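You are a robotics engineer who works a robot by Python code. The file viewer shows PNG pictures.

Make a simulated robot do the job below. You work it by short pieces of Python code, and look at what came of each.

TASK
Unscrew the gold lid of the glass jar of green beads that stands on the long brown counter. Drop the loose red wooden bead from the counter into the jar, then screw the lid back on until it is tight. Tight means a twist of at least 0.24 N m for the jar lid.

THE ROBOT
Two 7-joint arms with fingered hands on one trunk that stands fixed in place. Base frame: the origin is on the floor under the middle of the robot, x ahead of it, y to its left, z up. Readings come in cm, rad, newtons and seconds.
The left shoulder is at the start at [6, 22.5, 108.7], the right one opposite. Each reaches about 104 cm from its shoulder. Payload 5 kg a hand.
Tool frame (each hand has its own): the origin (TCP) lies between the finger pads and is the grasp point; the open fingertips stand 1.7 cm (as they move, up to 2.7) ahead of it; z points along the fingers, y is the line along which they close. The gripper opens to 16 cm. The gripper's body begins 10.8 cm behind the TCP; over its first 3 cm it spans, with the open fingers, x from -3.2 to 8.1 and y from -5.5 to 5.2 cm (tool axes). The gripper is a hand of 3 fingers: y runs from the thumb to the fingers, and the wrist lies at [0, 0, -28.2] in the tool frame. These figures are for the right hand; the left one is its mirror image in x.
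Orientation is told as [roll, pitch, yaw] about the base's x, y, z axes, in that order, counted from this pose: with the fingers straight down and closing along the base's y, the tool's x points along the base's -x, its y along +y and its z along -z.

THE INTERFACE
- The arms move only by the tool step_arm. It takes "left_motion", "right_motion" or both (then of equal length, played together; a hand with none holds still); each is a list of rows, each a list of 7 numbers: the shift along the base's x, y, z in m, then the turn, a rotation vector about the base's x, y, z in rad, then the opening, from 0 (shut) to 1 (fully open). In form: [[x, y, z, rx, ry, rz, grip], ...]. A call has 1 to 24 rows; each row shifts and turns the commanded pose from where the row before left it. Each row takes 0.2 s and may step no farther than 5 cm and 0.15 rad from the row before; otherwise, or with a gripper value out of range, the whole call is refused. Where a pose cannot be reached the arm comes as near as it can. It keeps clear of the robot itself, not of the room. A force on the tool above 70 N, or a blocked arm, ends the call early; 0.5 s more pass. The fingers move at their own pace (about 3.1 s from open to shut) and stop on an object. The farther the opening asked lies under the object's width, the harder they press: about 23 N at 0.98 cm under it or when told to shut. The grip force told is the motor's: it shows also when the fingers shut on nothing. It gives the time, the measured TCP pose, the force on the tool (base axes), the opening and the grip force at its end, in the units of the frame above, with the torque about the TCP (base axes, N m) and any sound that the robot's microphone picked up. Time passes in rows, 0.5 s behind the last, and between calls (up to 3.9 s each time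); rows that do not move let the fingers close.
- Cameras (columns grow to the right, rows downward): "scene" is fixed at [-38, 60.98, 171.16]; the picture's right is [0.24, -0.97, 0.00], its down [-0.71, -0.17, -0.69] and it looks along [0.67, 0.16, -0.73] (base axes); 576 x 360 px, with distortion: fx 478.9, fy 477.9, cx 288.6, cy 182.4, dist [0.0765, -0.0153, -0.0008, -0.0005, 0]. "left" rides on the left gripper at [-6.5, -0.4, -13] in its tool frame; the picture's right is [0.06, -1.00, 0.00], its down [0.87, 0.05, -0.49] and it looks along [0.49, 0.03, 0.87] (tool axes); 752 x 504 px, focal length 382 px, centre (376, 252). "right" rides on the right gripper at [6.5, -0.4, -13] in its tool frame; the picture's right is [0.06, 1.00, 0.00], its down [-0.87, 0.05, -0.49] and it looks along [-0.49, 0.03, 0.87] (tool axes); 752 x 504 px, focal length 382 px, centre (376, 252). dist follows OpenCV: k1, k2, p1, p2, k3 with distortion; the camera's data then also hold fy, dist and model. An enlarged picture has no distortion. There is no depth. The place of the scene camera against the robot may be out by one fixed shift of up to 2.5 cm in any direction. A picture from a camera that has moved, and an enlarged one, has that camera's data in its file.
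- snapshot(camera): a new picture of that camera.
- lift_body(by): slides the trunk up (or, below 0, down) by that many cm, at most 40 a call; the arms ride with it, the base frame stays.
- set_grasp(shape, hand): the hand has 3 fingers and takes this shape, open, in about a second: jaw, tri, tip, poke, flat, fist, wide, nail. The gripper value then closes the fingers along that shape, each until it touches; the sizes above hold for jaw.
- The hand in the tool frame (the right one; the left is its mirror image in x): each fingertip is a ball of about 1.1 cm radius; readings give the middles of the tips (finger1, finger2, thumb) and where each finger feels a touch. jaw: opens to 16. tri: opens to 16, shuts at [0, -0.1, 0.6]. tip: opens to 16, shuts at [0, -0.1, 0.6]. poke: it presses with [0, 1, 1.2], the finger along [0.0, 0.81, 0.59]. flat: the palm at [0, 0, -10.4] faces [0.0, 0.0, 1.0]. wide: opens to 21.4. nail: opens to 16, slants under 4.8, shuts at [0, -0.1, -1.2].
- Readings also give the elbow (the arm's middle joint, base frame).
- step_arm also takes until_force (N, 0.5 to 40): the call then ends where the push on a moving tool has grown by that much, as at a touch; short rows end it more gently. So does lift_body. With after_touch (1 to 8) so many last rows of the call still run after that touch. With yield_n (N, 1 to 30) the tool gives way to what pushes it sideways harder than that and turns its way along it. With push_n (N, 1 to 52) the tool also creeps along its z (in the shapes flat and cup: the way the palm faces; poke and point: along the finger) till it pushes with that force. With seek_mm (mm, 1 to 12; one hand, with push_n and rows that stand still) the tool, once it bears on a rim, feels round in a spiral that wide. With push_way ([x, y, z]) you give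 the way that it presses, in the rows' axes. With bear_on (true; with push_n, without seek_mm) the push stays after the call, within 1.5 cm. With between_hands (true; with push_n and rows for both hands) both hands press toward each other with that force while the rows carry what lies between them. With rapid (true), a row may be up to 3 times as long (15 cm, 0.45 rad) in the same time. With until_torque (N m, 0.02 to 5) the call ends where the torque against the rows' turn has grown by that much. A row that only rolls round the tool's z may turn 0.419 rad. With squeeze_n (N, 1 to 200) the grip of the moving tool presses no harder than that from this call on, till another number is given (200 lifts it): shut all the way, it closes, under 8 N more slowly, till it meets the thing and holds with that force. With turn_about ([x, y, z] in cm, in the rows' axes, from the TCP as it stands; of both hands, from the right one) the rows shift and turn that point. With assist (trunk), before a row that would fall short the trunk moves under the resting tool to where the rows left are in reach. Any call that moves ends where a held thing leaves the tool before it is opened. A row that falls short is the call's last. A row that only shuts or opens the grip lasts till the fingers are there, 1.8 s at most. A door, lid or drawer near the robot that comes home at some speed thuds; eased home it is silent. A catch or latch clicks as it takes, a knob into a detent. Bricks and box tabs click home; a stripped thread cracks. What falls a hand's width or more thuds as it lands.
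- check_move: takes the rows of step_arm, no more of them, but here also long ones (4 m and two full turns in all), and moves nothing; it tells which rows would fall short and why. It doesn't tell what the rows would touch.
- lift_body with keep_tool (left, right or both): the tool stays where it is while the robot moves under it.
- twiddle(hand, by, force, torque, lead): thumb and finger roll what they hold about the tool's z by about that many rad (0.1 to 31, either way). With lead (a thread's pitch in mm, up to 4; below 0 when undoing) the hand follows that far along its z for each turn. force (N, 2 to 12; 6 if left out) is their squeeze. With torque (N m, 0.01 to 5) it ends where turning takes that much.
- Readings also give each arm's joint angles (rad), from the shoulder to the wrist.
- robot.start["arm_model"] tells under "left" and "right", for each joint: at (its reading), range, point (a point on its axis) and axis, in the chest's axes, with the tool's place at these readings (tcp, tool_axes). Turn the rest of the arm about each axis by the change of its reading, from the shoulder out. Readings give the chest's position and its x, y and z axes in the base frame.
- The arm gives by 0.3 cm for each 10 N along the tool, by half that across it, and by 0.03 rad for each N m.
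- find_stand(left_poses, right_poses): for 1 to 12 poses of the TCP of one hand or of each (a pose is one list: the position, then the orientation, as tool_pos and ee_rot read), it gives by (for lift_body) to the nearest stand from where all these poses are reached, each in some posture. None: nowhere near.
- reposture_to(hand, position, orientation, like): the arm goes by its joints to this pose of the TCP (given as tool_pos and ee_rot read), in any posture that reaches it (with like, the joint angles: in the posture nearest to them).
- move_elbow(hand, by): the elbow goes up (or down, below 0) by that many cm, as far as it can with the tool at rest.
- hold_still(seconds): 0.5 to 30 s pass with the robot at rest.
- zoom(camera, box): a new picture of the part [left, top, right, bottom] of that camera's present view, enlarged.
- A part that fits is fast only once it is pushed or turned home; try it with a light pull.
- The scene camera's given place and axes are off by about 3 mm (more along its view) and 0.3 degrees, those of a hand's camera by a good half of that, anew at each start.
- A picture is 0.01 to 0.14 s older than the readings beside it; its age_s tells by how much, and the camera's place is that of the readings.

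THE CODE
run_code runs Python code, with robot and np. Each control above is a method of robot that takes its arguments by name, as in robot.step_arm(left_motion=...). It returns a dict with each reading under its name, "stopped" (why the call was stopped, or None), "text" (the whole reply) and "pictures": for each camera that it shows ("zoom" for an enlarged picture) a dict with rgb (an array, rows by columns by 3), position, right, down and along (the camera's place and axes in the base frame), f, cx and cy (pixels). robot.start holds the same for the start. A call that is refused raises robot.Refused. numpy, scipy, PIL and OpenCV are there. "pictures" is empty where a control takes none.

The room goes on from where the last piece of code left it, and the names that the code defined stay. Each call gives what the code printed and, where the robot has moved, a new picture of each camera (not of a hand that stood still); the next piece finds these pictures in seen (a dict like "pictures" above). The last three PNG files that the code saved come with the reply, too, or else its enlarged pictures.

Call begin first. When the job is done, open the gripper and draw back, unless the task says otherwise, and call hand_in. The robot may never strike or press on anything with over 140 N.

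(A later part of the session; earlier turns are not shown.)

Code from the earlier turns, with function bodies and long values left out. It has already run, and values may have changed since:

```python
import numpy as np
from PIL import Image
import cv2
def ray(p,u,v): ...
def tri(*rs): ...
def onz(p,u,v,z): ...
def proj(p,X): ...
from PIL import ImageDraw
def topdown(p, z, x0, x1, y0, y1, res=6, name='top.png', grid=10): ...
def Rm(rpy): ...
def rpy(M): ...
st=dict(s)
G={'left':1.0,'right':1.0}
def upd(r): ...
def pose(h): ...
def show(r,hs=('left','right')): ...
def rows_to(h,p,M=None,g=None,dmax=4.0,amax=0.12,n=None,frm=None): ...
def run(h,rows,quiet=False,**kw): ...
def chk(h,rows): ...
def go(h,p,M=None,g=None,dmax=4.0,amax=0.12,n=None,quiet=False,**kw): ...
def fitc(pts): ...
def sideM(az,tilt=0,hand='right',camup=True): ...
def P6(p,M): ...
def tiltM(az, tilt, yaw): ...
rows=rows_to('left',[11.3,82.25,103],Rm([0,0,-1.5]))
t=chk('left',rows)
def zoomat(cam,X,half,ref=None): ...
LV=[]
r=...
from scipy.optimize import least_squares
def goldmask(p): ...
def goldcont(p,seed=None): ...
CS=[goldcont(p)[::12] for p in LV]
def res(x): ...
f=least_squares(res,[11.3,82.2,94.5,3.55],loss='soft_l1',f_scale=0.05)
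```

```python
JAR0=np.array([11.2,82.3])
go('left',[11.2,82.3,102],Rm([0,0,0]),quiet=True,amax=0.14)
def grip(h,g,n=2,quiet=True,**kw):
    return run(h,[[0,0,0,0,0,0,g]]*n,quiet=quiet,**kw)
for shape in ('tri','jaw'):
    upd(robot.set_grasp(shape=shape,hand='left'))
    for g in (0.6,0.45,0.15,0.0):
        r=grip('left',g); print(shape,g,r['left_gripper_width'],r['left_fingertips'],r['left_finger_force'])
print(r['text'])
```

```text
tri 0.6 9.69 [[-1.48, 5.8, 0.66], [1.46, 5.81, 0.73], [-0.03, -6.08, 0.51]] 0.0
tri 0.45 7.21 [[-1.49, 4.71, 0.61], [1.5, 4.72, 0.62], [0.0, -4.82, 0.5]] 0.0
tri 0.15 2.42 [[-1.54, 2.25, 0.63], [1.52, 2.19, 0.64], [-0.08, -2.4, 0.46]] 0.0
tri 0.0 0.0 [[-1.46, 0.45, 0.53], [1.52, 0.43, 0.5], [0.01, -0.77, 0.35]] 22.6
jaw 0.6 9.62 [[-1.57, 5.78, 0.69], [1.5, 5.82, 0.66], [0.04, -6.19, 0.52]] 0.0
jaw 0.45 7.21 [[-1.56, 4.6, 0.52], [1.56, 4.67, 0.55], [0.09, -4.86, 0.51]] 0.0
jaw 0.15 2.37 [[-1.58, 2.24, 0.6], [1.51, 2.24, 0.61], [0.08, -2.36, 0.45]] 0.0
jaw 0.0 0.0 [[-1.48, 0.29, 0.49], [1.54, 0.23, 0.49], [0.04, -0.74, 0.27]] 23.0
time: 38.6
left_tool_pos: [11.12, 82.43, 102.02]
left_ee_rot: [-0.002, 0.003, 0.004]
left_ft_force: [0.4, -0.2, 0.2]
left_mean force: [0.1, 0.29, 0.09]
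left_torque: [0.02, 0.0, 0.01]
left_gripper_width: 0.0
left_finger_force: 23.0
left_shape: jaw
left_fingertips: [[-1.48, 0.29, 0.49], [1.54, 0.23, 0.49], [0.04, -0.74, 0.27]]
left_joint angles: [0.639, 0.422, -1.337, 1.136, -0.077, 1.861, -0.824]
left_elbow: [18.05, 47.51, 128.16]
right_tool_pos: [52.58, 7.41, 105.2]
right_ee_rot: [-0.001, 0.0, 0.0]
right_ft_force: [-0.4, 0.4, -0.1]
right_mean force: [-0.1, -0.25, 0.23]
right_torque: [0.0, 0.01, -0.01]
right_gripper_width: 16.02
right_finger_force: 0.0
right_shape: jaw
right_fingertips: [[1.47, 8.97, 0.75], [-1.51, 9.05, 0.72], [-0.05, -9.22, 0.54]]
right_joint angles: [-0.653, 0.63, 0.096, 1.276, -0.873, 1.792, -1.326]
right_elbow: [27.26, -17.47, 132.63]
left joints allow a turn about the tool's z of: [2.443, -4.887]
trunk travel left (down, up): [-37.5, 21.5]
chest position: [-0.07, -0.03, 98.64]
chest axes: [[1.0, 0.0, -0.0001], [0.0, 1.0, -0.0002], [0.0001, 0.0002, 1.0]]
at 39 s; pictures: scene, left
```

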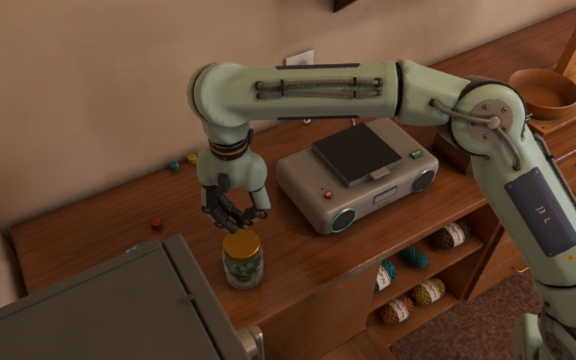

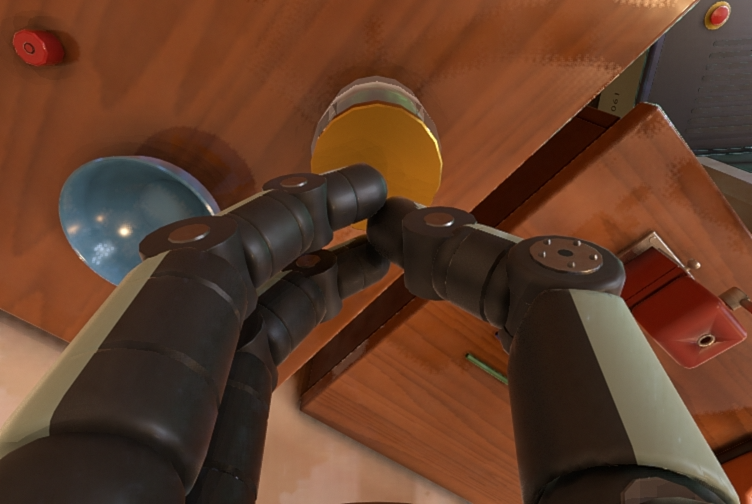

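```python
grip('left',0.15)
r=go('left',[11.2,82.3,97.8],Rm([0,0,0]))
r=run('left',[[0,0,-0.0012,0,0,0,0.15]]*22,until_force=2.5)
print(r['text'])
r=upd(robot.hold_still(seconds=0.6)); print(r['left_tool_pos'],r.get('left_mean force'),r['left_ft_force'],r['left_fingertips'])
r=run('left',[[0,0,0.015,0,0,0,0.15]]*2)
```

```text
t 40.7 stopped: None
  left pos [11.42, 82.08, 97.71] rot [-0.004, -0.009, -0.005] F [-0.2, 0.3, -0.1] T [-0.01, 0.0, -0.01] w 2.37 ff 0.1
    q [0.614, 0.452, -1.351, 1.248, 0.023, 1.726, -0.81] elbow [18.89, 47.67, 127.74]
t 43.0 stopped: stopped in row 9 (left hand): the force on the tool changed by as much as was asked; the commanded pose now lies on the row's line, as far along as the tool got
  left pos [11.36, 82.27, 96.88] rot [-0.002, -0.007, -0.005] F [0.1, 0.6, 1.0] T [0.03, 0.01, -0.02] w 2.42 ff 0.1
    q [0.618, 0.459, -1.346, 1.267, 0.042, 1.696, -0.803] elbow [18.73, 47.75, 127.64]
time: 43.0
left_tool_pos: [11.36, 82.27, 96.88]
left_ee_rot: [-0.002, -0.007, -0.005]
left_ft_force: [0.1, 0.6, 1.0]
left_torque: [0.03, 0.01, -0.02]
left_gripper_width: 2.42
left_finger_force: 0.1
left_shape: jaw
left_fingertips: [[-1.59, 2.25, 0.66], [1.56, 2.23, 0.57], [0.03, -2.41, 0.44]]
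left_touch: [[-0.96, 1.93, 1.89], -, -]
left_joint angles: [0.618, 0.459, -1.346, 1.267, 0.042, 1.696, -0.803]
left_elbow: [18.73, 47.75, 127.64]
right_tool_pos: [52.58, 7.41, 105.2]
right_ee_rot: [-0.001, 0.0, 0.0]
right_ft_force: [0.3, 0.9, 0.9]
right_torque: [-0.02, 0.0, 0.04]
right_gripper_width: 16.02
right_finger_force: 0.1
right_shape: jaw
right_fingertips: [[1.47, 8.97, 0.75], [-1.51, 9.05, 0.72], [-0.05, -9.22, 0.54]]
right_joint angles: [-0.653, 0.63, 0.096, 1.278, -0.873, 1.789, -1.325]
right_elbow: [27.05, -17.61, 132.74]
left joints allow a turn about the tool's z of: [2.443, -4.887]
trunk travel left (down, up): [-37.6, 21.4]
chest position: [-0.08, -0.03, 98.7]
chest axes: [[1.0, 0.0, 0.0], [0.0, 1.0, -0.0001], [0.0, 0.0001, 1.0]]
stopped in row 9 (left hand): the force on the tool changed by as much as was asked; the commanded pose now lies on the row's line, as far along as the tool got
[11.36, 82.26, 96.88] [-0.24, -0.51, 0.99] [0.1, 0.5, 0.7] [[-1.46, 2.25, 0.57], [1.56, 2.23, 0.57], [0.03, -2.41, 0.44]]
t 44.5 stopped: None
  left pos [11.33, 82.22, 99.99] rot [-0.002, -0.007, -0.005] F [-0.6, -0.2, -0.5] T [-0.03, 0.0, -0.03] w 2.46 ff 0.1
    q [0.62, 0.431, -1.342, 1.201, -0.026, 1.782, -0.813] elbow [17.77, 47.65, 128.12]
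at 44 s; pictures: scene, left
```

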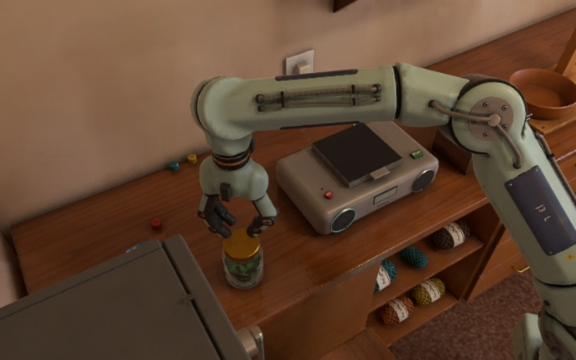

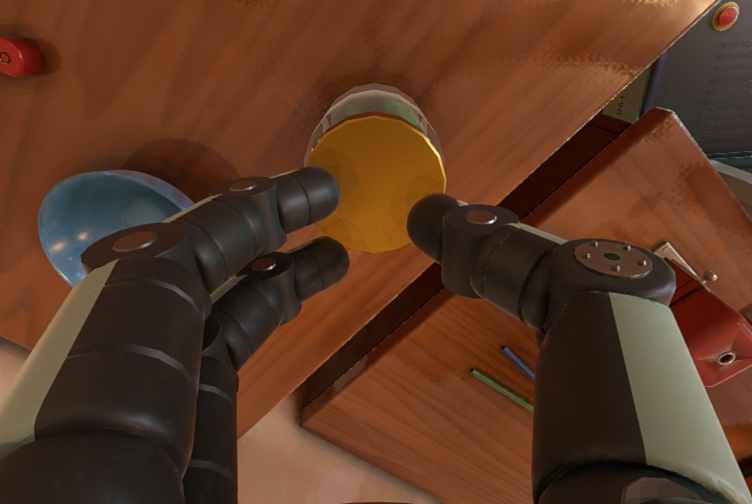

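```python
for p in ([10.5,76.5],[11,76],[11.5,75.5],[12,75],[12.5,74.5],[13,74]):
    out=[]
    for az in (88,94,100,106):
        M=sideM(np.radians(az),0.1)
        tcp=np.array([*p,88.6])-0.3*M[:,2]
        r=robot.find_stand(right_poses=[P6(tcp,M),P6(tcp-9*M[:,2],M)])
        out.append((az,r['text'][4:]))
    print(p,out)
M=sideM(np.radians(98),0.1)
pre=np.array([11.5,75.5,88.6])-14*M[:,2]
rows=rows_to('right',[38,15,104],M,n=1)+rows_to('right',pre,M,n=1,frm=(np.array([38,15,104.]),M))+rows_to('right',[11.5,75.5,88.6],M,n=1,frm=(pre,M))
chk('right',rows)
```

```text
[10.5, 76.5] [(88, '0.0'), (94, '0.0'), (100, '0.0'), (106, 'None')]
[11, 76] [(88, '0.0'), (94, '0.0'), (100, '0.0'), (106, 'None')]
[11.5, 75.5] [(88, '0.0'), (94, '0.0'), (100, '0.0'), (106, '-10.0')]
[12, 75] [(88, '0.0'), (94, '0.0'), (100, '0.0'), (106, '0.0')]
[12.5, 74.5] [(88, '0.0'), (94, '0.0'), (100, '0.0'), (106, '0.0')]
[13, 74] [(88, '0.0'), (94, '0.0'), (100, '0.0'), (106, '0.0')]
every row is in reach
right fingertips at the last pose, as now bent (base frame): [[20.3, 77.6, 90.0], [20.4, 77.3, 87.1], [2.3, 74.8, 88.6]]
at 44 s; pictures: scene
```

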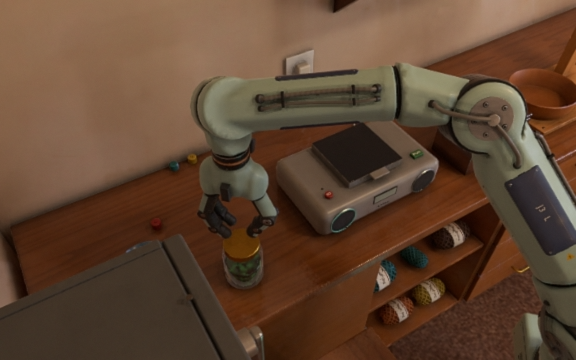

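```python
upd(robot.set_grasp(shape='tri',hand='left')); G['left']=1.0
grip('left',0.6)
go('left',[11.2,82.3,98],Rm([0,0,0]),quiet=True)
r=go('left',[11.2,82.3,94.8],Rm([0,0,0]),dmax=0.8,until_force=5)
print(r['left_fingertips'])
z=zoomat('scene',[12,83,96],35)
z=zoomat('left',[11.2,82.3,95],160)
```

```text
t 49.8 stopped: None
  left pos [11.23, 82.14, 94.76] rot [0.003, 0.001, 0.004] F [-0.6, 1.2, 0.0] T [-0.01, -0.02, 0.02] w 9.51 ff 0.0
    q [0.613, 0.468, -1.328, 1.314, 0.068, 1.62, -0.766] elbow [19.11, 47.78, 127.45]
[[-1.45, 5.67, 0.62], [1.49, 5.82, 0.63], [0.01, -6.03, 0.56]]
at 50 s; pictures: scene, left, 107_zoom.png, 109_zoom.png
```

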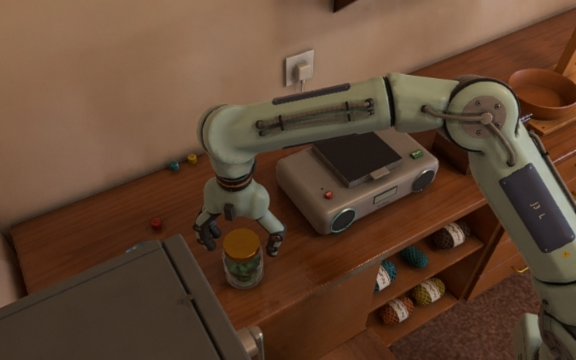

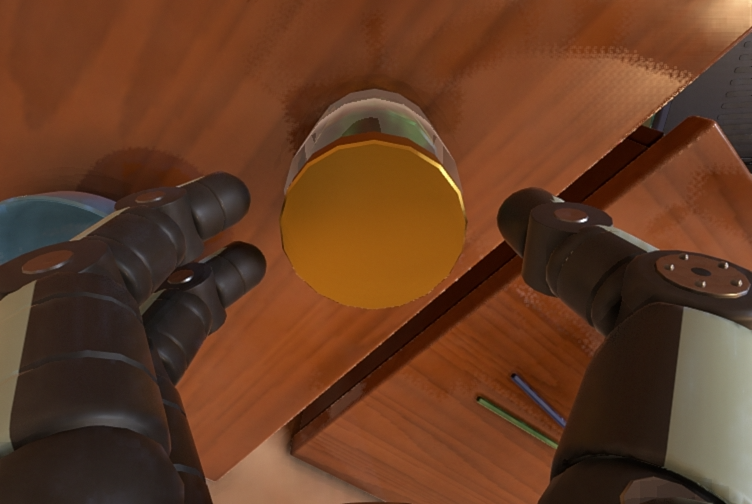

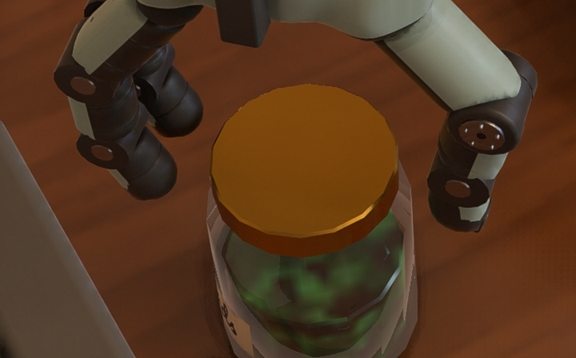

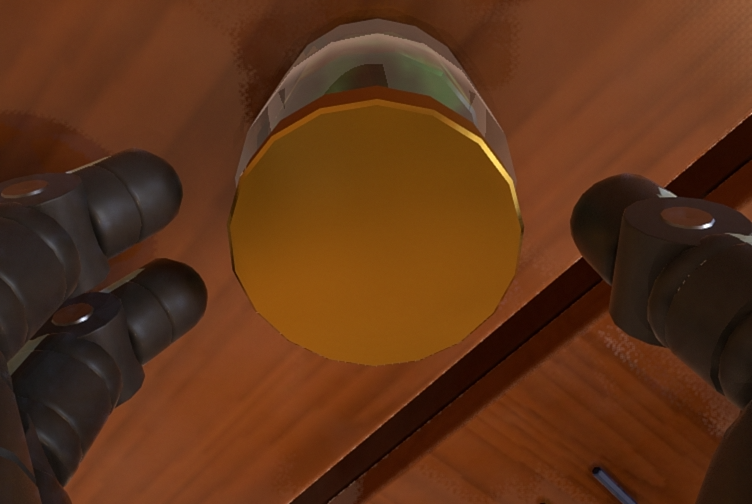

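```python
RL=3.57
def lidfit(p,guess,r=RL):
    c=goldcont(p)[::8]
    def res(x): return np.array([np.linalg.norm(onz(p,u+.5,v+.5,x[2])[:2]-x[:2])-r for u,v in c])
    f=least_squares(res,guess,loss='cauchy',f_scale=0.04); return f.x,np.round(np.median(np.abs(f.fun)),3)
def intool(h,X):
    p,M=pose(h); return M.T@(np.array(X)-p)
X,e=lidfit(z,[11.2,82.3,94.8]); print(X,e,intool('left',X))
r=grip('left',0.0,n=3); print(r['text'])
z=zoomat('left',[11.2,82.3,95],160)
X,e=lidfit(z,[11.2,82.3,94.8]); print(X,e,intool('left',X))
zoomat('scene',[12,83,96],35);
```

```text
[11.193 82.317 94.742] 0.019 [0.037 0.177 0.019]
time: 52.5
left_tool_pos: [11.21, 82.31, 94.89]
left_ee_rot: [0.005, 0.001, 0.004]
left_ft_force: [0.2, 0.2, -0.7]
left_mean force: [0.21, 0.21, -0.11]
left_torque: [0.1, 0.02, 0.0]
left_gripper_width: 6.13
left_finger_force: 23.1
left_shape: tri
left_fingertips: [[-1.57, 3.99, 0.56], [1.49, 4.04, 0.63], [0.01, -4.16, 0.42]]
left_touch: [[-1.1, 3.47, 0.66], [1.51, 3.31, 0.57], [0.11, -3.48, -0.03]]
left_joint angles: [0.609, 0.466, -1.33, 1.318, 0.072, 1.611, -0.764]
left_elbow: [19.51, 47.75, 127.62]
right_tool_pos: [52.58, 7.43, 105.2]
right_ee_rot: [-0.001, 0.0, 0.0]
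right_ft_force: [1.1, 0.8, 0.0]
right_mean force: [0.01, -0.1, -0.02]
right_torque: [-0.01, -0.01, 0.01]
right_gripper_width: 16.02
right_finger_force: 0.1
right_shape: jaw
right_fingertips: [[1.47, 8.97, 0.75], [-1.51, 9.05, 0.72], [-0.05, -9.22, 0.54]]
right_joint angles: [-0.653, 0.63, 0.096, 1.278, -0.873, 1.791, -1.325]
right_elbow: [27.05, -17.61, 132.74]
left joints allow a turn about the tool's z of: [2.443, -4.887]
trunk travel left (down, up): [-37.6, 21.4]
chest position: [-0.07, -0.01, 98.7]
chest axes: [[1.0, 0.0, -0.0001], [0.0, 1.0, -0.0004], [0.0001, 0.0004, 1.0]]
[11.06  82.316 94.666] 0.024 [0.15  0.006 0.224]
at 53 s; pictures: scene, left, 113_zoom.png, 115_zoom.png
```

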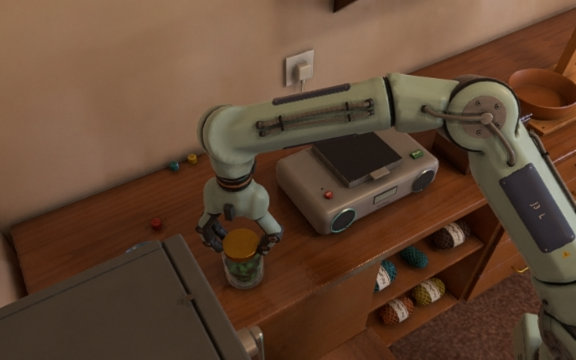

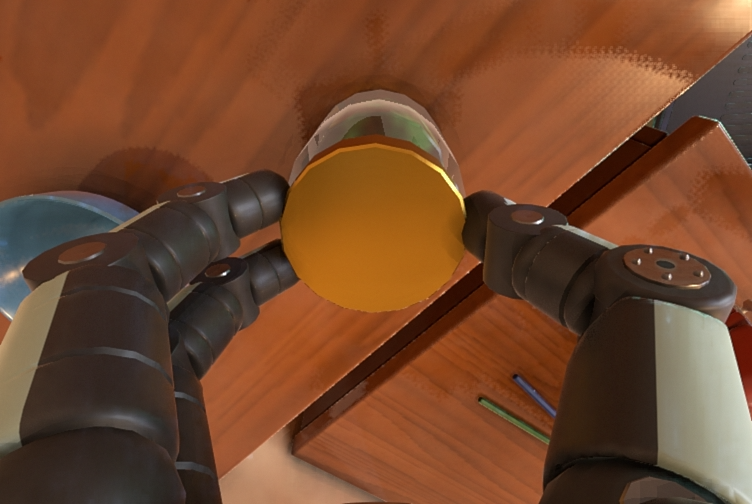

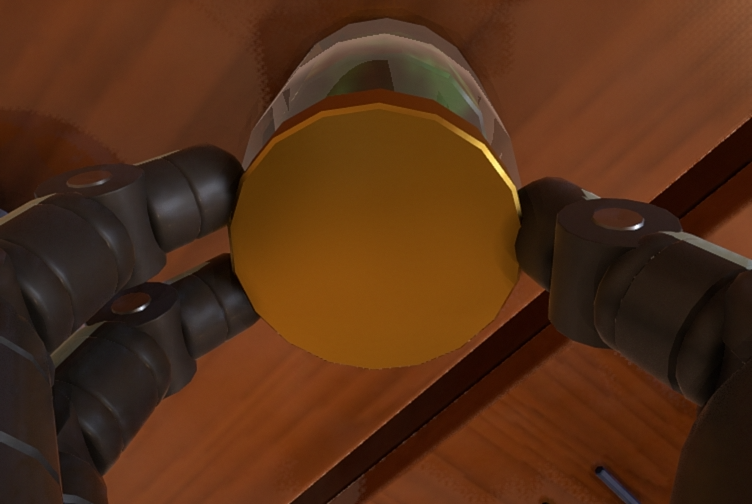

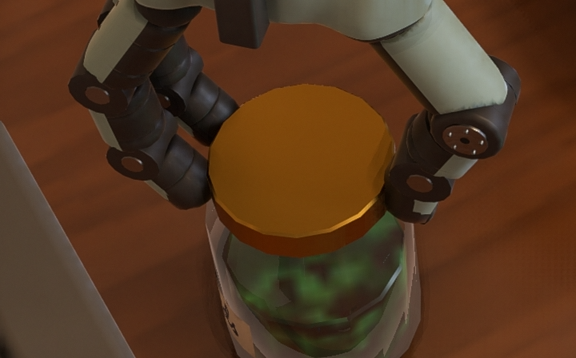

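```python
r=run('left',[[0,0,0.003,0,0,0,0]]*5+[[0,0,0,0,0,0,0]]*4)
print(r['left_mean force'],r['left_touch'],r['left_fingertips'])
z=zoomat('left',[11.2,82.3,96.3],160)
X,e=lidfit(z,[11.2,82.3,96.3]); print(X,e,intool('left',X))
zoomat('scene',[12,83,94],45);
```

```text
t 54.4 stopped: None
  left pos [11.08, 82.21, 96.45] rot [0.003, 0.002, 0.004] F [0.0, -1.1, -3.2] T [-0.02, -0.01, -0.02] w 6.13 ff 22.8
    q [0.606, 0.461, -1.351, 1.281, 0.045, 1.672, -0.784] elbow [19.15, 47.42, 127.33]
[-0.01, 0.04, -2.81] [[-1.06, 3.39, 0.65], [1.54, 3.35, 0.54], [0.14, -3.31, -0.01]] [[-1.57, 3.99, 0.56], [1.49, 4.04, 0.63], [0.01, -4.16, 0.42]]
[11.111 82.238 96.384] 0.02 [-0.031  0.027  0.066]
at 54 s; pictures: scene, left, 119_zoom.png, 121_zoom.png
```

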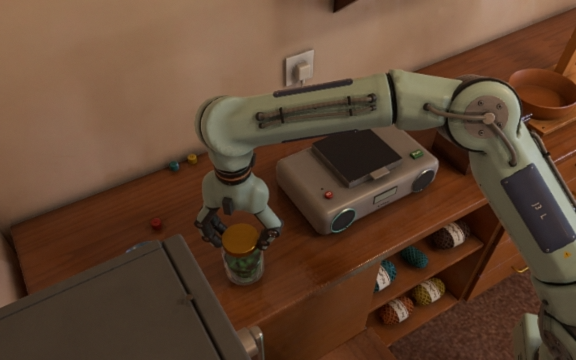

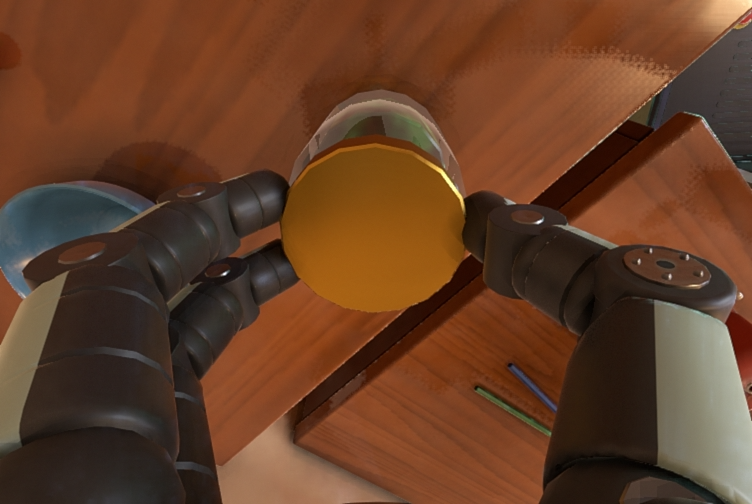

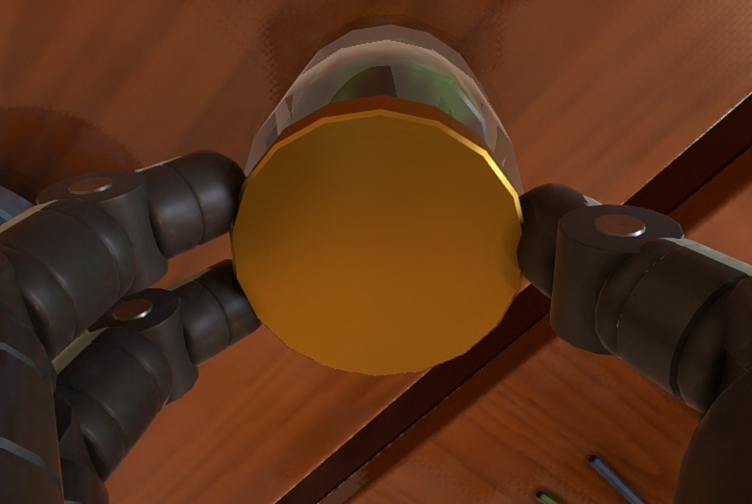

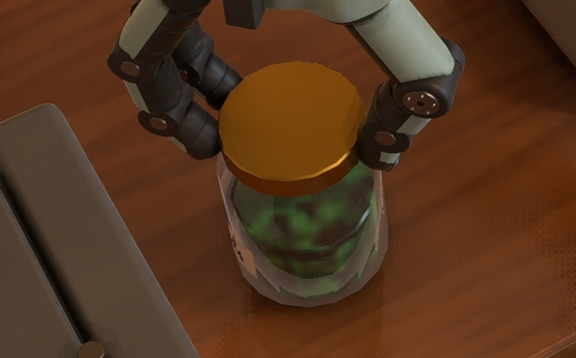

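```python
r=go('left',[11.3,75.8,95.8],Rm([0,0,0]),dmax=1.0)
r=run('left',[[0,0,-0.001,0,0,0,0]]*16,until_force=3.0)
r=upd(robot.hold_still(seconds=0.8)); print(r['left_tool_pos'],r['left_ft_force'],r.get('left_mean force'))
```

```text
t 56.4 stopped: None
  left pos [11.46, 75.8, 95.7] rot [-0.008, -0.002, -0.001] F [0.1, 0.2, -2.5] T [-0.01, 0.01, 0.0] w 6.12 ff 23.0
    q [0.241, 0.34, -1.566, 1.553, -0.009, 1.489, -0.675] elbow [17.98, 41.88, 131.9]
t 59.6 stopped: stopped in row 13 (left hand): the force on the tool changed by as much as was asked; the commanded pose now lies on the row's line, as far along as the tool got
  left pos [11.42, 75.72, 94.7] rot [-0.006, -0.002, -0.003] F [0.0, -0.2, -2.0] T [0.07, 0.0, -0.01] w 6.12 ff 22.9
    q [0.248, 0.346, -1.555, 1.576, 0.012, 1.452, -0.67] elbow [18.24, 42.49, 131.79]
[11.42, 75.72, 94.7] [-0.7, -0.4, -1.7] [0.15, 0.12, -1.08]
at 60 s; pictures: scene, left
```

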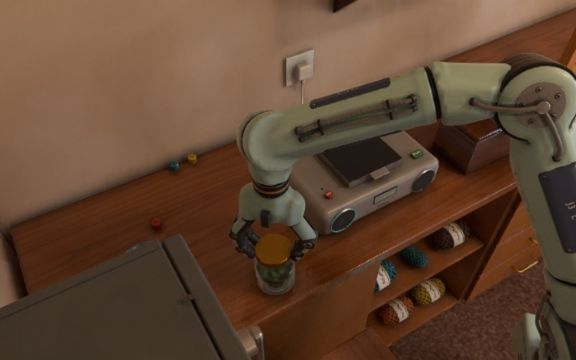

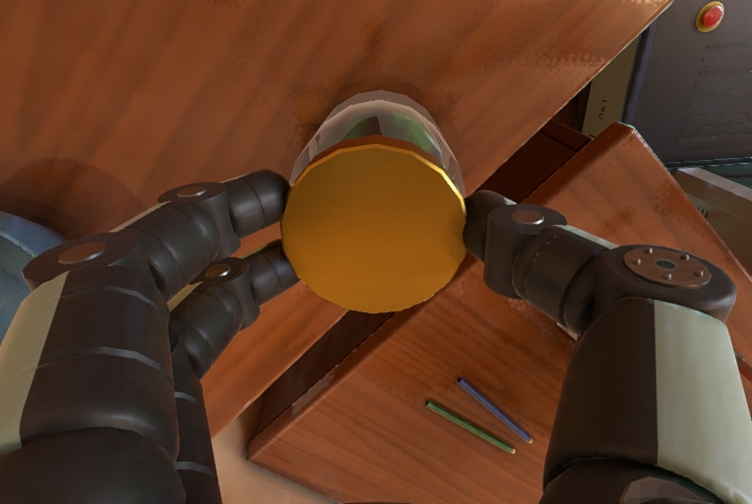

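```python
run('left',[[0,0,-0.0005,0,0,0,0]],quiet=True)
grip('left',0.6)
go('left',[11.4,75.8,103],Rm([0,0,0]),dmax=2)
MR=sideM(np.radians(94),0.1)
upd(robot.set_grasp(shape='jaw',hand='right'))
rows=rows_to('right',[40,25,106],MR,g=0.68)
print(len(rows)); t=chk('right',rows)
if 'every row' in t: run('right',rows)
```

```text
t 64.4 stopped: None
  left pos [11.4, 75.85, 103.04] rot [-0.001, 0.001, -0.003] F [-0.6, -0.9, 0.1] T [-0.02, -0.05, -0.03] w 9.49 ff 0.0
    q [0.136, 0.281, -1.66, 1.405, -0.168, 1.693, -0.693] elbow [16.29, 40.68, 133.26]
17
every row is in reach
right fingertips at the last pose, as now bent (base frame): [[48.9, 26.5, 107.5], [49.0, 26.2, 104.5], [30.8, 24.8, 106.0]]
t 69.2 stopped: None
  right pos [39.83, 25.06, 106.05] rot [-0.001, 1.471, -1.498] F [0.5, 0.0, 0.2] T [-0.05, 0.02, 0.02] w 10.81 ff 0.1
    q [-0.173, 0.562, 0.45, 2.175, 1.503, 0.876, -1.337] elbow [29.89, -28.09, 131.08]
at 69 s; pictures: scene, right, left
```

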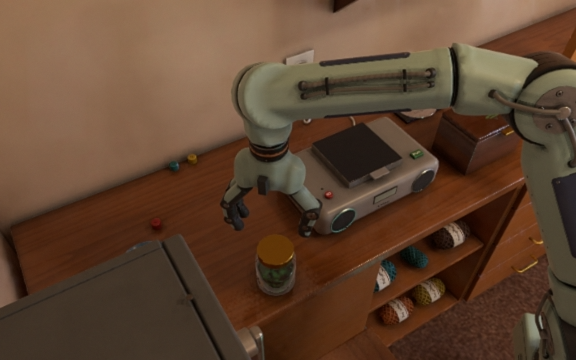

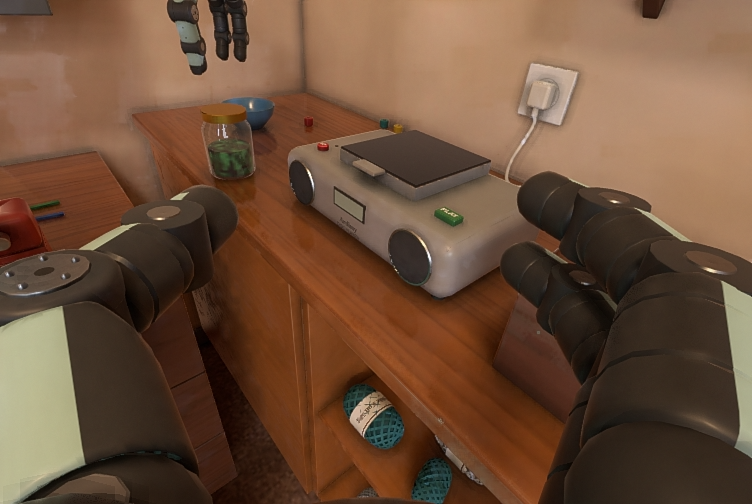

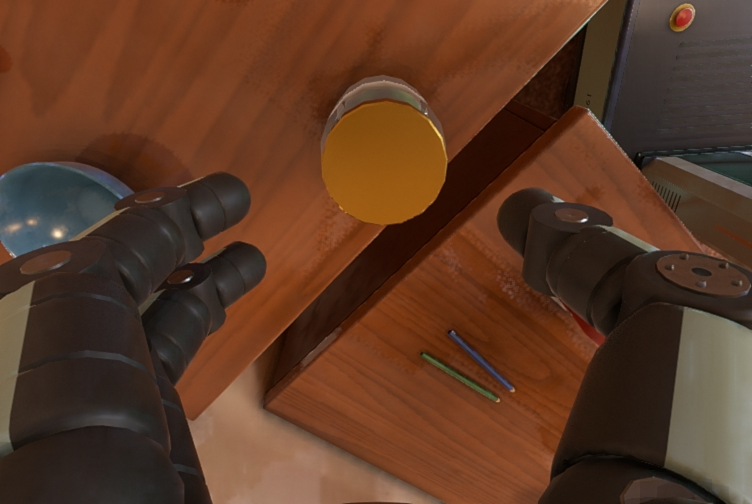

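```python
z=zoomat('left',[11.3,75.8,95],95)
X,e=lidfit(z,[11.3,75.8,94.8]); print(X,e)
JAR=X[:2].copy()
via=np.array([22,48,100.])
pre=np.array([*JAR,88.8])-14*MR[:,2]
rows=rows_to('right',via,MR,g=0.68)+rows_to('right',pre+[0,0,2],MR,g=0.68,frm=(via,MR),dmax=3)
print(len(rows),pre); t=chk('right',rows)
if 'every row' in t:
    r=run('right',rows,until_force=8); show(r)
    print(r['chest position'])
```

```text
[11.267 75.483 94.662] 0.013
15 [12.239 61.586 90.198]
every row is in reach
right fingertips at the last pose, as now bent (base frame): [[18.9, 62.7, 93.6], [18.9, 62.4, 90.7], [5.8, 61.6, 92.2]]
t 89.3 stopped: None
  right pos [12.3, 61.39, 92.23] rot [0.006, 1.468, -1.497] F [0.5, 0.2, -0.4] T [0.0, -0.05, 0.02] w 10.81 ff 0.1
    q [-1.098, 1.274, 0.417, 1.669, 2.662, 0.906, -2.157] elbow [22.62, 8.4, 119.03]
t 89.3 stopped: None
  left pos [11.35, 75.88, 103.05] rot [0.0, 0.001, -0.003] F [0.1, 0.2, 0.4] T [0.0, -0.03, -0.01] w 9.49 ff 0.2
    q [0.141, 0.283, -1.656, 1.403, -0.168, 1.693, -0.693] elbow [16.32, 40.75, 133.23]
  right pos [12.3, 61.39, 92.23] rot [0.006, 1.468, -1.497] F [0.5, 0.2, -0.4] T [0.0, -0.05, 0.02] w 10.81 ff 0.1
    q [-1.098, 1.274, 0.417, 1.669, 2.662, 0.906, -2.157] elbow [22.62, 8.4, 119.03]
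[-0.09, -0.01, 98.67]
at 89 s; pictures: scene, right, 135_zoom.png
```

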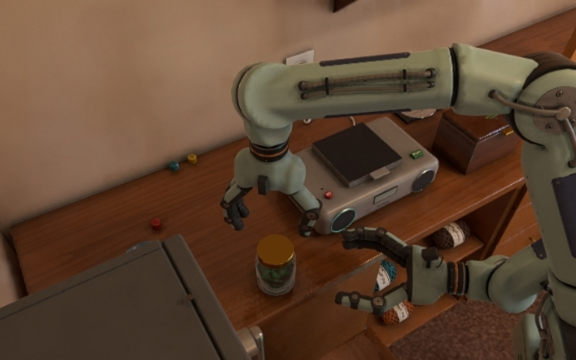

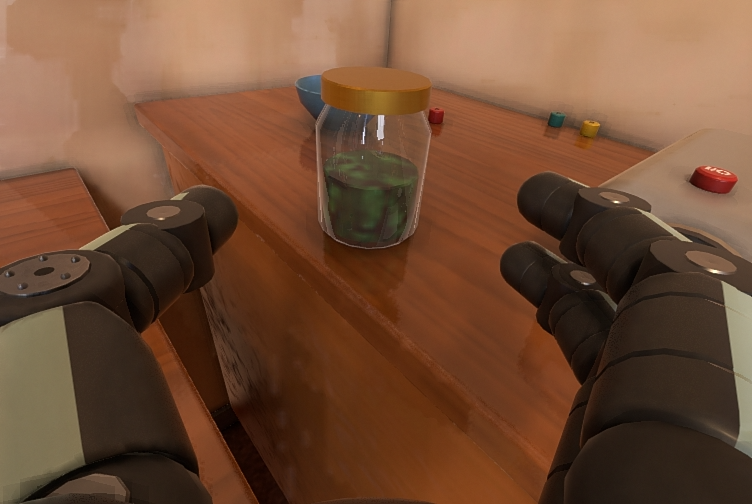

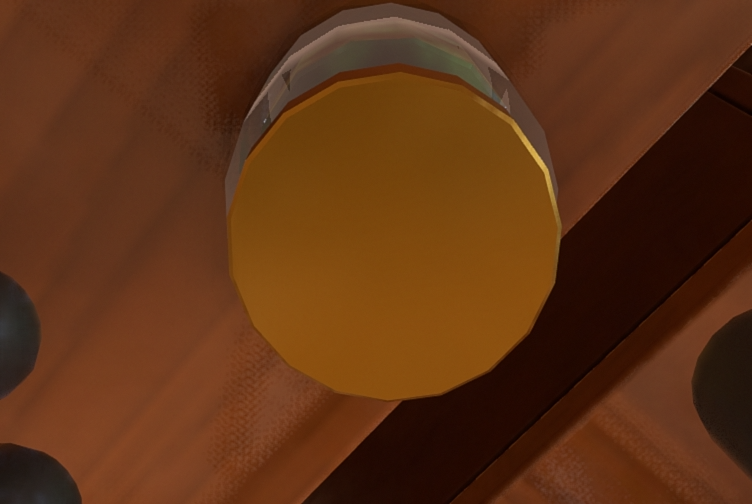

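```python
ZR=zoomat('right',[*JAR,89.5],105)
im=Image.fromarray(ZR['rgb']); d=ImageDraw.Draw(im)
def circ(d,p,c,r,z,col):
    pts=[tuple(proj(p,[c[0]+r*np.cos(a),c[1]+r*np.sin(a),z])) for a in np.linspace(0,2*np.pi,60)]
    d.line(pts,fill=col,width=1)
circ(d,ZR,JAR,3.57,94.8,(0,255,255));circ(d,ZR,JAR,3.57,93.2,(0,255,255));circ(d,ZR,JAR,4.05,84,(255,0,255));circ(d,ZR,JAR,4.05,91.5,(255,0,255))
im.save('o.png')
```

```text
at 89 s; pictures: o.png
```

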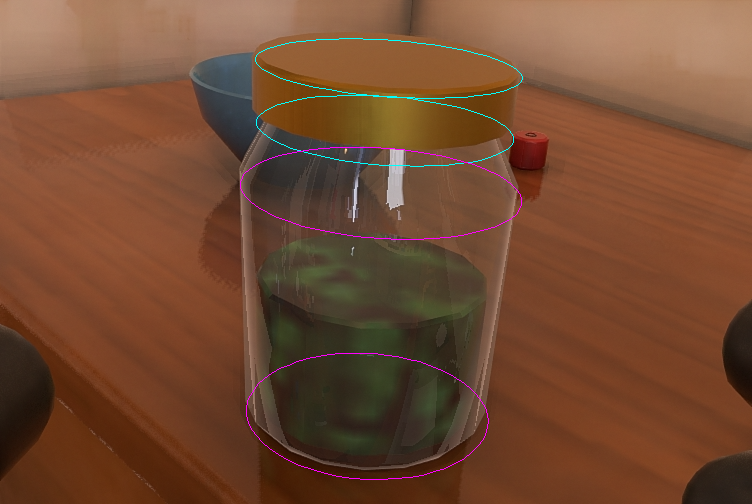

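```python
JAR=np.array([11.22,75.55])
tcp=np.array([*JAR,88.6])-0.4*MR[:,2]
mid=tcp-8*MR[:,2]+[0,0,0.2]
rows=rows_to('right',mid,MR,g=0.68,dmax=1.5)+rows_to('right',tcp,MR,g=0.68,frm=(mid,MR),dmax=1.0)
t=chk('right',rows)
if 'every row' in t:
    r=run('right',rows,until_force=4); show(r)
    print(r['chest position'],r['right_fingertips'],r.get('right_touch'))
    zoomat('scene',[14,72,90],55)
```

```text
every row is in reach
right fingertips at the last pose, as now bent (base frame): [[17.9, 76.4, 90.0], [17.9, 76.1, 87.1], [4.8, 75.3, 88.6]]
t 95.7 stopped: None
  right pos [11.38, 75.21, 88.61] rot [0.0, 1.469, -1.504] F [0.0, 1.4, 0.2] T [0.0, 0.02, 0.0] w 10.81 ff 0.1
    q [-1.215, 1.632, 0.515, 0.97, 2.683, 0.508, -2.04] elbow [18.34, 15.42, 106.49]
t 95.7 stopped: None
  left pos [11.36, 75.87, 103.05] rot [0.0, 0.001, -0.003] F [-0.2, 0.1, -1.2] T [0.0, 0.01, -0.01] w 9.49 ff 0.1
    q [0.141, 0.283, -1.656, 1.405, -0.166, 1.691, -0.693] elbow [16.24, 41.04, 133.38]
  right pos [11.38, 75.21, 88.61] rot [0.0, 1.469, -1.504] F [0.0, 1.4, 0.2] T [0.0, 0.02, 0.0] w 10.81 ff 0.1
    q [-1.215, 1.632, 0.515, 0.97, 2.683, 0.508, -2.04] elbow [18.34, 15.42, 106.49]
[-0.06, 0.04, 98.72] [[1.41, 6.53, 0.58], [-1.51, 6.53, 0.57], [-0.07, -6.58, 0.5]] None
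at 96 s; pictures: scene, right, 144_zoom.png
```

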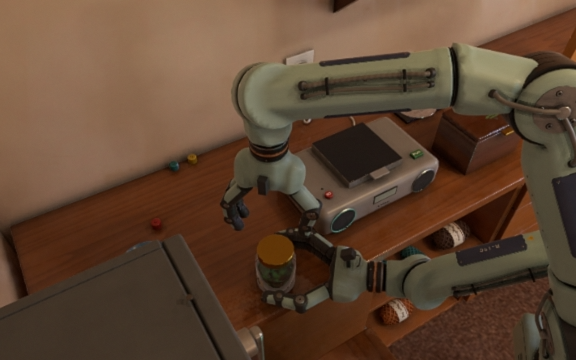

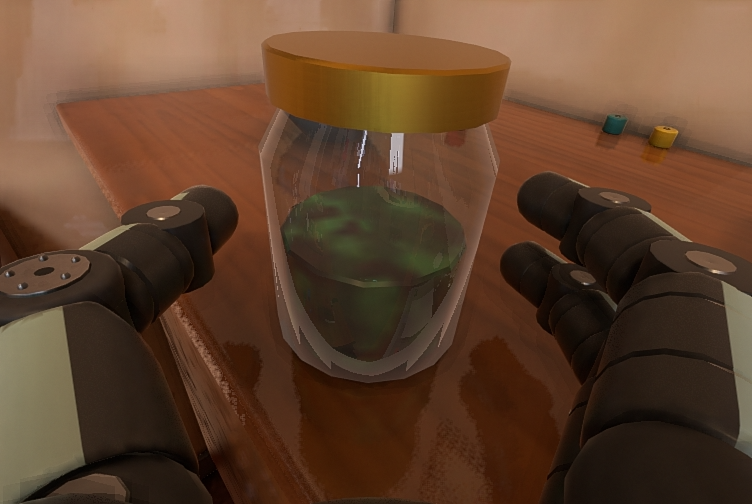

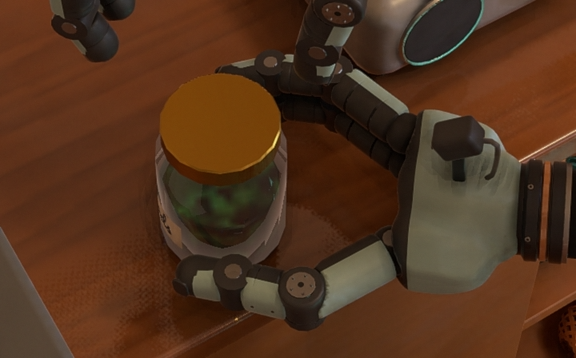

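```python
RB=seen['right']
r=grip('right',0.56,n=1)
r=grip('right',0.0,n=4); show(r); print(r['right_fingertips'],r.get('right_touch'),r['right_mean force'])
z=zoomat('left',[*JAR,95],95)
X,e=lidfit(z,[11.3,75.8,94.8]); print(X,e)
```

```text
t 98.7 stopped: None
  left pos [11.35, 75.88, 103.05] rot [-0.001, 0.001, -0.003] F [-0.3, 0.0, 0.1] T [0.03, -0.03, -0.01] w 9.49 ff 0.0
    q [0.141, 0.283, -1.656, 1.405, -0.166, 1.691, -0.693] elbow [16.24, 41.04, 133.38]
  right pos [11.36, 75.26, 88.58] rot [0.008, 1.469, -1.497] F [-0.5, 1.4, -0.3] T [-0.01, -0.02, -0.01] w 7.07 ff 22.6
    q [-1.215, 1.634, 0.515, 0.967, 2.683, 0.508, -2.04] elbow [18.34, 15.42, 106.49]
[[1.45, 4.51, 0.58], [-1.57, 4.68, 0.64], [-0.06, -4.84, 0.46]] [[1.43, 3.65, 0.62], [-1.5, 3.78, 0.6], [-0.02, -3.89, 0.57]] [0.23, 0.15, 0.12]
[11.249 75.489 94.658] 0.014
at 99 s; pictures: scene, right, 149_zoom.png
```

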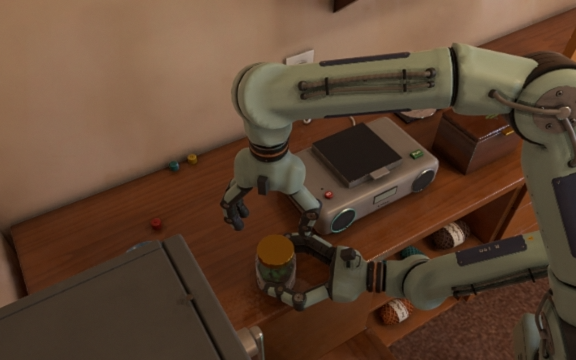

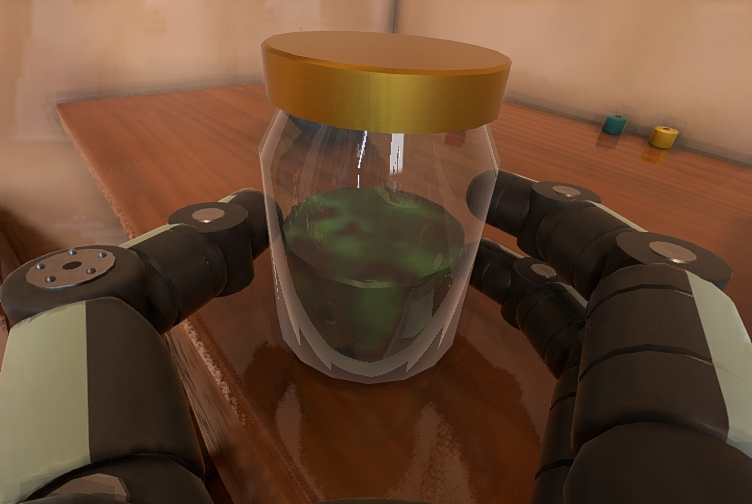

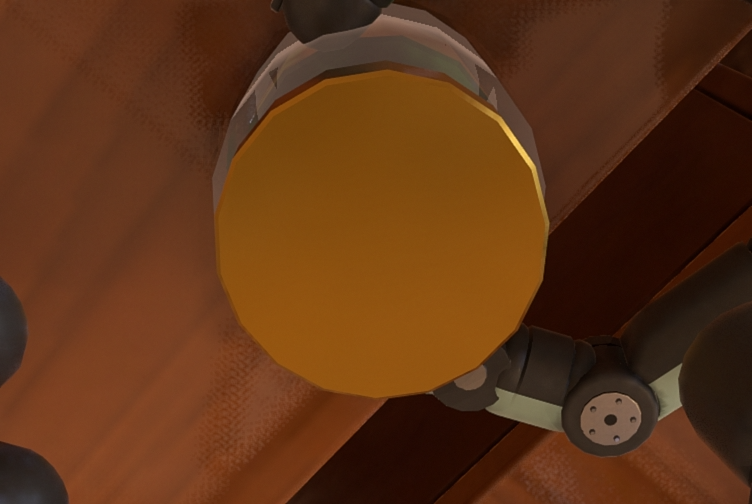

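```python
JAR=np.array([11.3,75.52])
rows=rows_to('left',[*JAR,101],Rm([0,0,-2.0]),amax=0.14,g=0.56)
t=chk('left',rows)
r=run('left',rows)
z=zoomat('left',[*JAR,95],100)
X,e=lidfit(z,[11.3,75.8,94.8]); print(X,e)
r=go('left',[*JAR,97.5],Rm([0,0,-2.0]),dmax=1.5)
r=go('left',[*JAR,94.85],Rm([0,0,-2.0]),dmax=0.8,until_force=4)
z=zoomat('left',[*JAR,95],160)
X,e=lidfit(z,[11.3,75.8,94.8]); print(X,e,intool('left',X))
print(r['text'])
```

```text
every row is in reach
left fingertips at the last pose, as now bent (base frame): [[16.0, 71.8, 100.3], [17.2, 74.5, 100.3], [5.9, 78.1, 100.4]]
t 102.1 stopped: None
  left pos [11.29, 75.59, 100.82] rot [0.005, -0.004, -2.005] F [0.4, 0.7, 0.2] T [0.0, -0.01, -0.01] w 8.8 ff 0.1
    q [0.318, 0.065, -1.192, 1.466, -0.417, 1.555, -2.396] elbow [8.85, 40.67, 134.64]
[11.36  75.345 94.647] 0.014
t 103.2 stopped: None
  left pos [11.26, 75.46, 97.57] rot [-0.001, 0.002, -1.995] F [0.5, -0.3, 0.5] T [0.04, -0.03, 0.0] w 8.8 ff 0.1
    q [0.344, 0.091, -1.189, 1.545, -0.342, 1.435, -2.365] elbow [9.53, 41.38, 134.58]
t 104.7 stopped: None
  left pos [11.34, 75.7, 94.8] rot [0.0, 0.0, -2.001] F [0.7, 0.7, -0.6] T [0.0, 0.02, 0.03] w 8.8 ff 0.0
    q [0.365, 0.148, -1.222, 1.588, -0.236, 1.361, -2.41] elbow [11.51, 41.71, 133.88]
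[11.433 75.427 94.67 ] 0.016 [-0.209  0.198  0.13 ]
time: 104.7
left_tool_pos: [11.34, 75.7, 94.8]
left_ee_rot: [0.0, 0.0, -2.001]
left_ft_force: [0.7, 0.7, -0.6]
left_torque: [0.0, 0.02, 0.03]
left_gripper_width: 8.8
left_finger_force: 0.0
left_shape: tri
left_fingertips: [[-1.56, 5.49, 0.53], [1.51, 5.46, 0.59], [-0.02, -5.63, 0.47]]
left_joint angles: [0.365, 0.148, -1.222, 1.588, -0.236, 1.361, -2.41]
left_elbow: [11.51, 41.71, 133.88]
right_tool_pos: [11.37, 75.24, 88.58]
right_ee_rot: [0.008, 1.469, -1.496]
right_ft_force: [0.0, 0.1, 0.0]
right_torque: [0.0, -0.02, 0.04]
right_gripper_width: 7.07
right_finger_force: 23.4
right_shape: jaw
right_fingertips: [[1.45, 4.51, 0.58], [-1.57, 4.68, 0.64], [-0.06, -4.84, 0.46]]
right_touch: [[1.49, 3.65, 0.67], [-1.48, 3.75, 0.56], [0.0, -3.89, 0.62]]
right_joint angles: [-1.215, 1.632, 0.515, 0.969, 2.683, 0.508, -2.04]
right_elbow: [18.34, 15.42, 106.49]
left joints allow a turn about the tool's z of: [0.698, -1.047]
trunk travel left (down, up): [-37.5, 21.5]
chest position: [-0.03, 0.03, 98.65]
chest axes: [[1.0, 0.0, 0.0], [0.0, 1.0, -0.0003], [0.0, 0.0003, 1.0]]
at 105 s; pictures: scene, left, 154_zoom.png, 158_zoom.png
```

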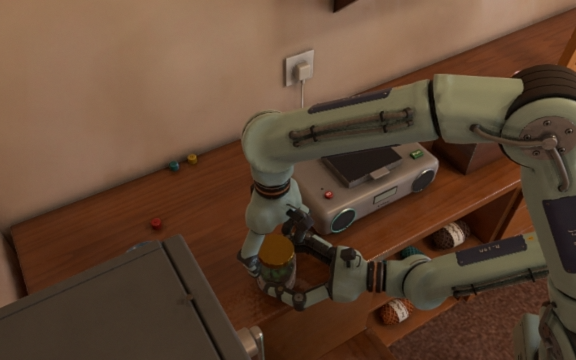

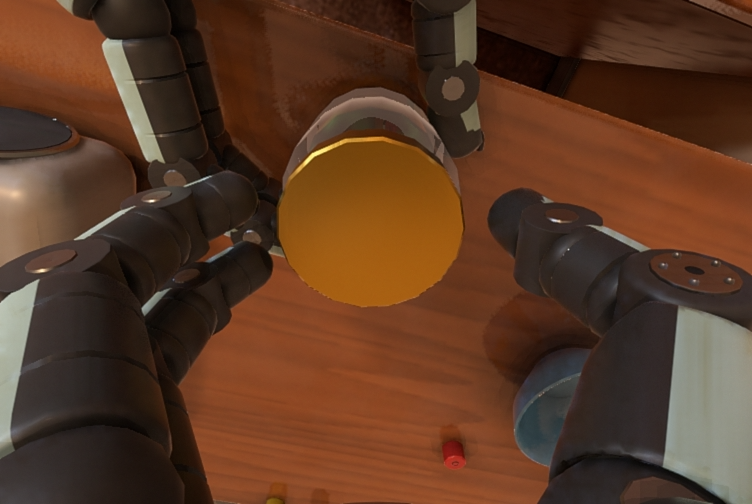

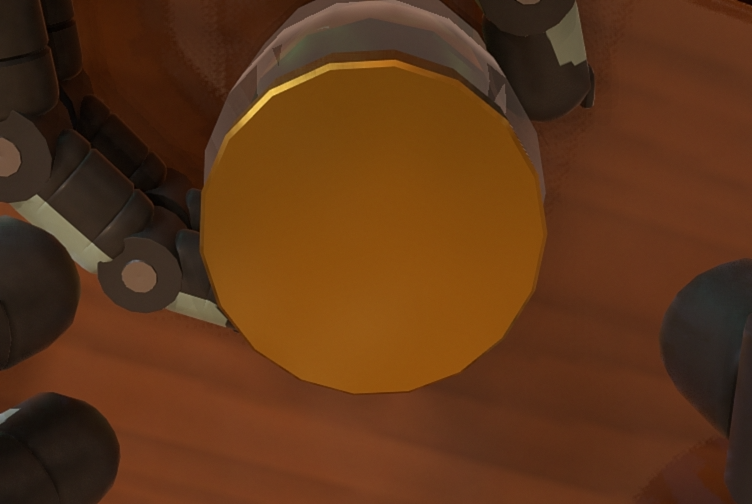

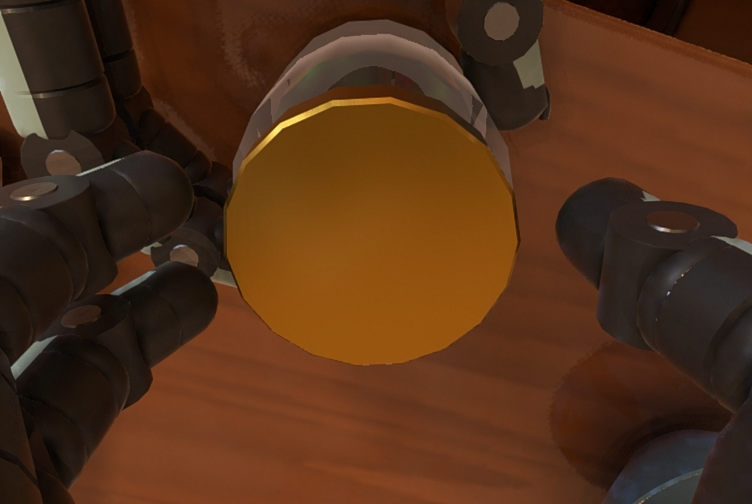

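```python
run('left',[[0.0003,-0.002,0,0,0,0,0.56]])
chk('left',[[0,0,0,0,0,0.25,0.56]]*24)
chk('left',[[0,0,0,0,0,0.25,0.38]]*24)
```

```text
t 105.4 stopped: None
  left pos [11.41, 75.34, 94.81] rot [0.0, 0.0, -2.001] F [-0.3, 1.1, 0.6] T [0.01, 0.06, 0.0] w 8.8 ff 0.0
    q [0.349, 0.138, -1.225, 1.597, -0.248, 1.354, -2.395] elbow [11.07, 41.48, 134.01]
left hand would fall short: row 23, 24 (row 23: the arm would meet the other arm; short by 0.0 cm and 0.14 rad; another posture of the arm reaches the last pose; with assist the robot looks for a place from which the rows are in reach)
left fingertips at the last pose, as now bent (base frame): [[14.6, 70.6, 94.2], [16.5, 72.9, 94.2], [7.2, 79.0, 94.3]]
left hand would fall short: row 23, 24 (row 23: the arm would meet the other arm; short by 0.0 cm and 0.14 rad; another posture of the arm reaches the last pose; with assist the robot looks for a place from which the rows are in reach)
left fingertips at the last pose, as now bent (base frame): [[14.6, 70.6, 94.2], [16.5, 72.9, 94.2], [7.2, 79.0, 94.3]]
at 105 s; pictures: scene
```

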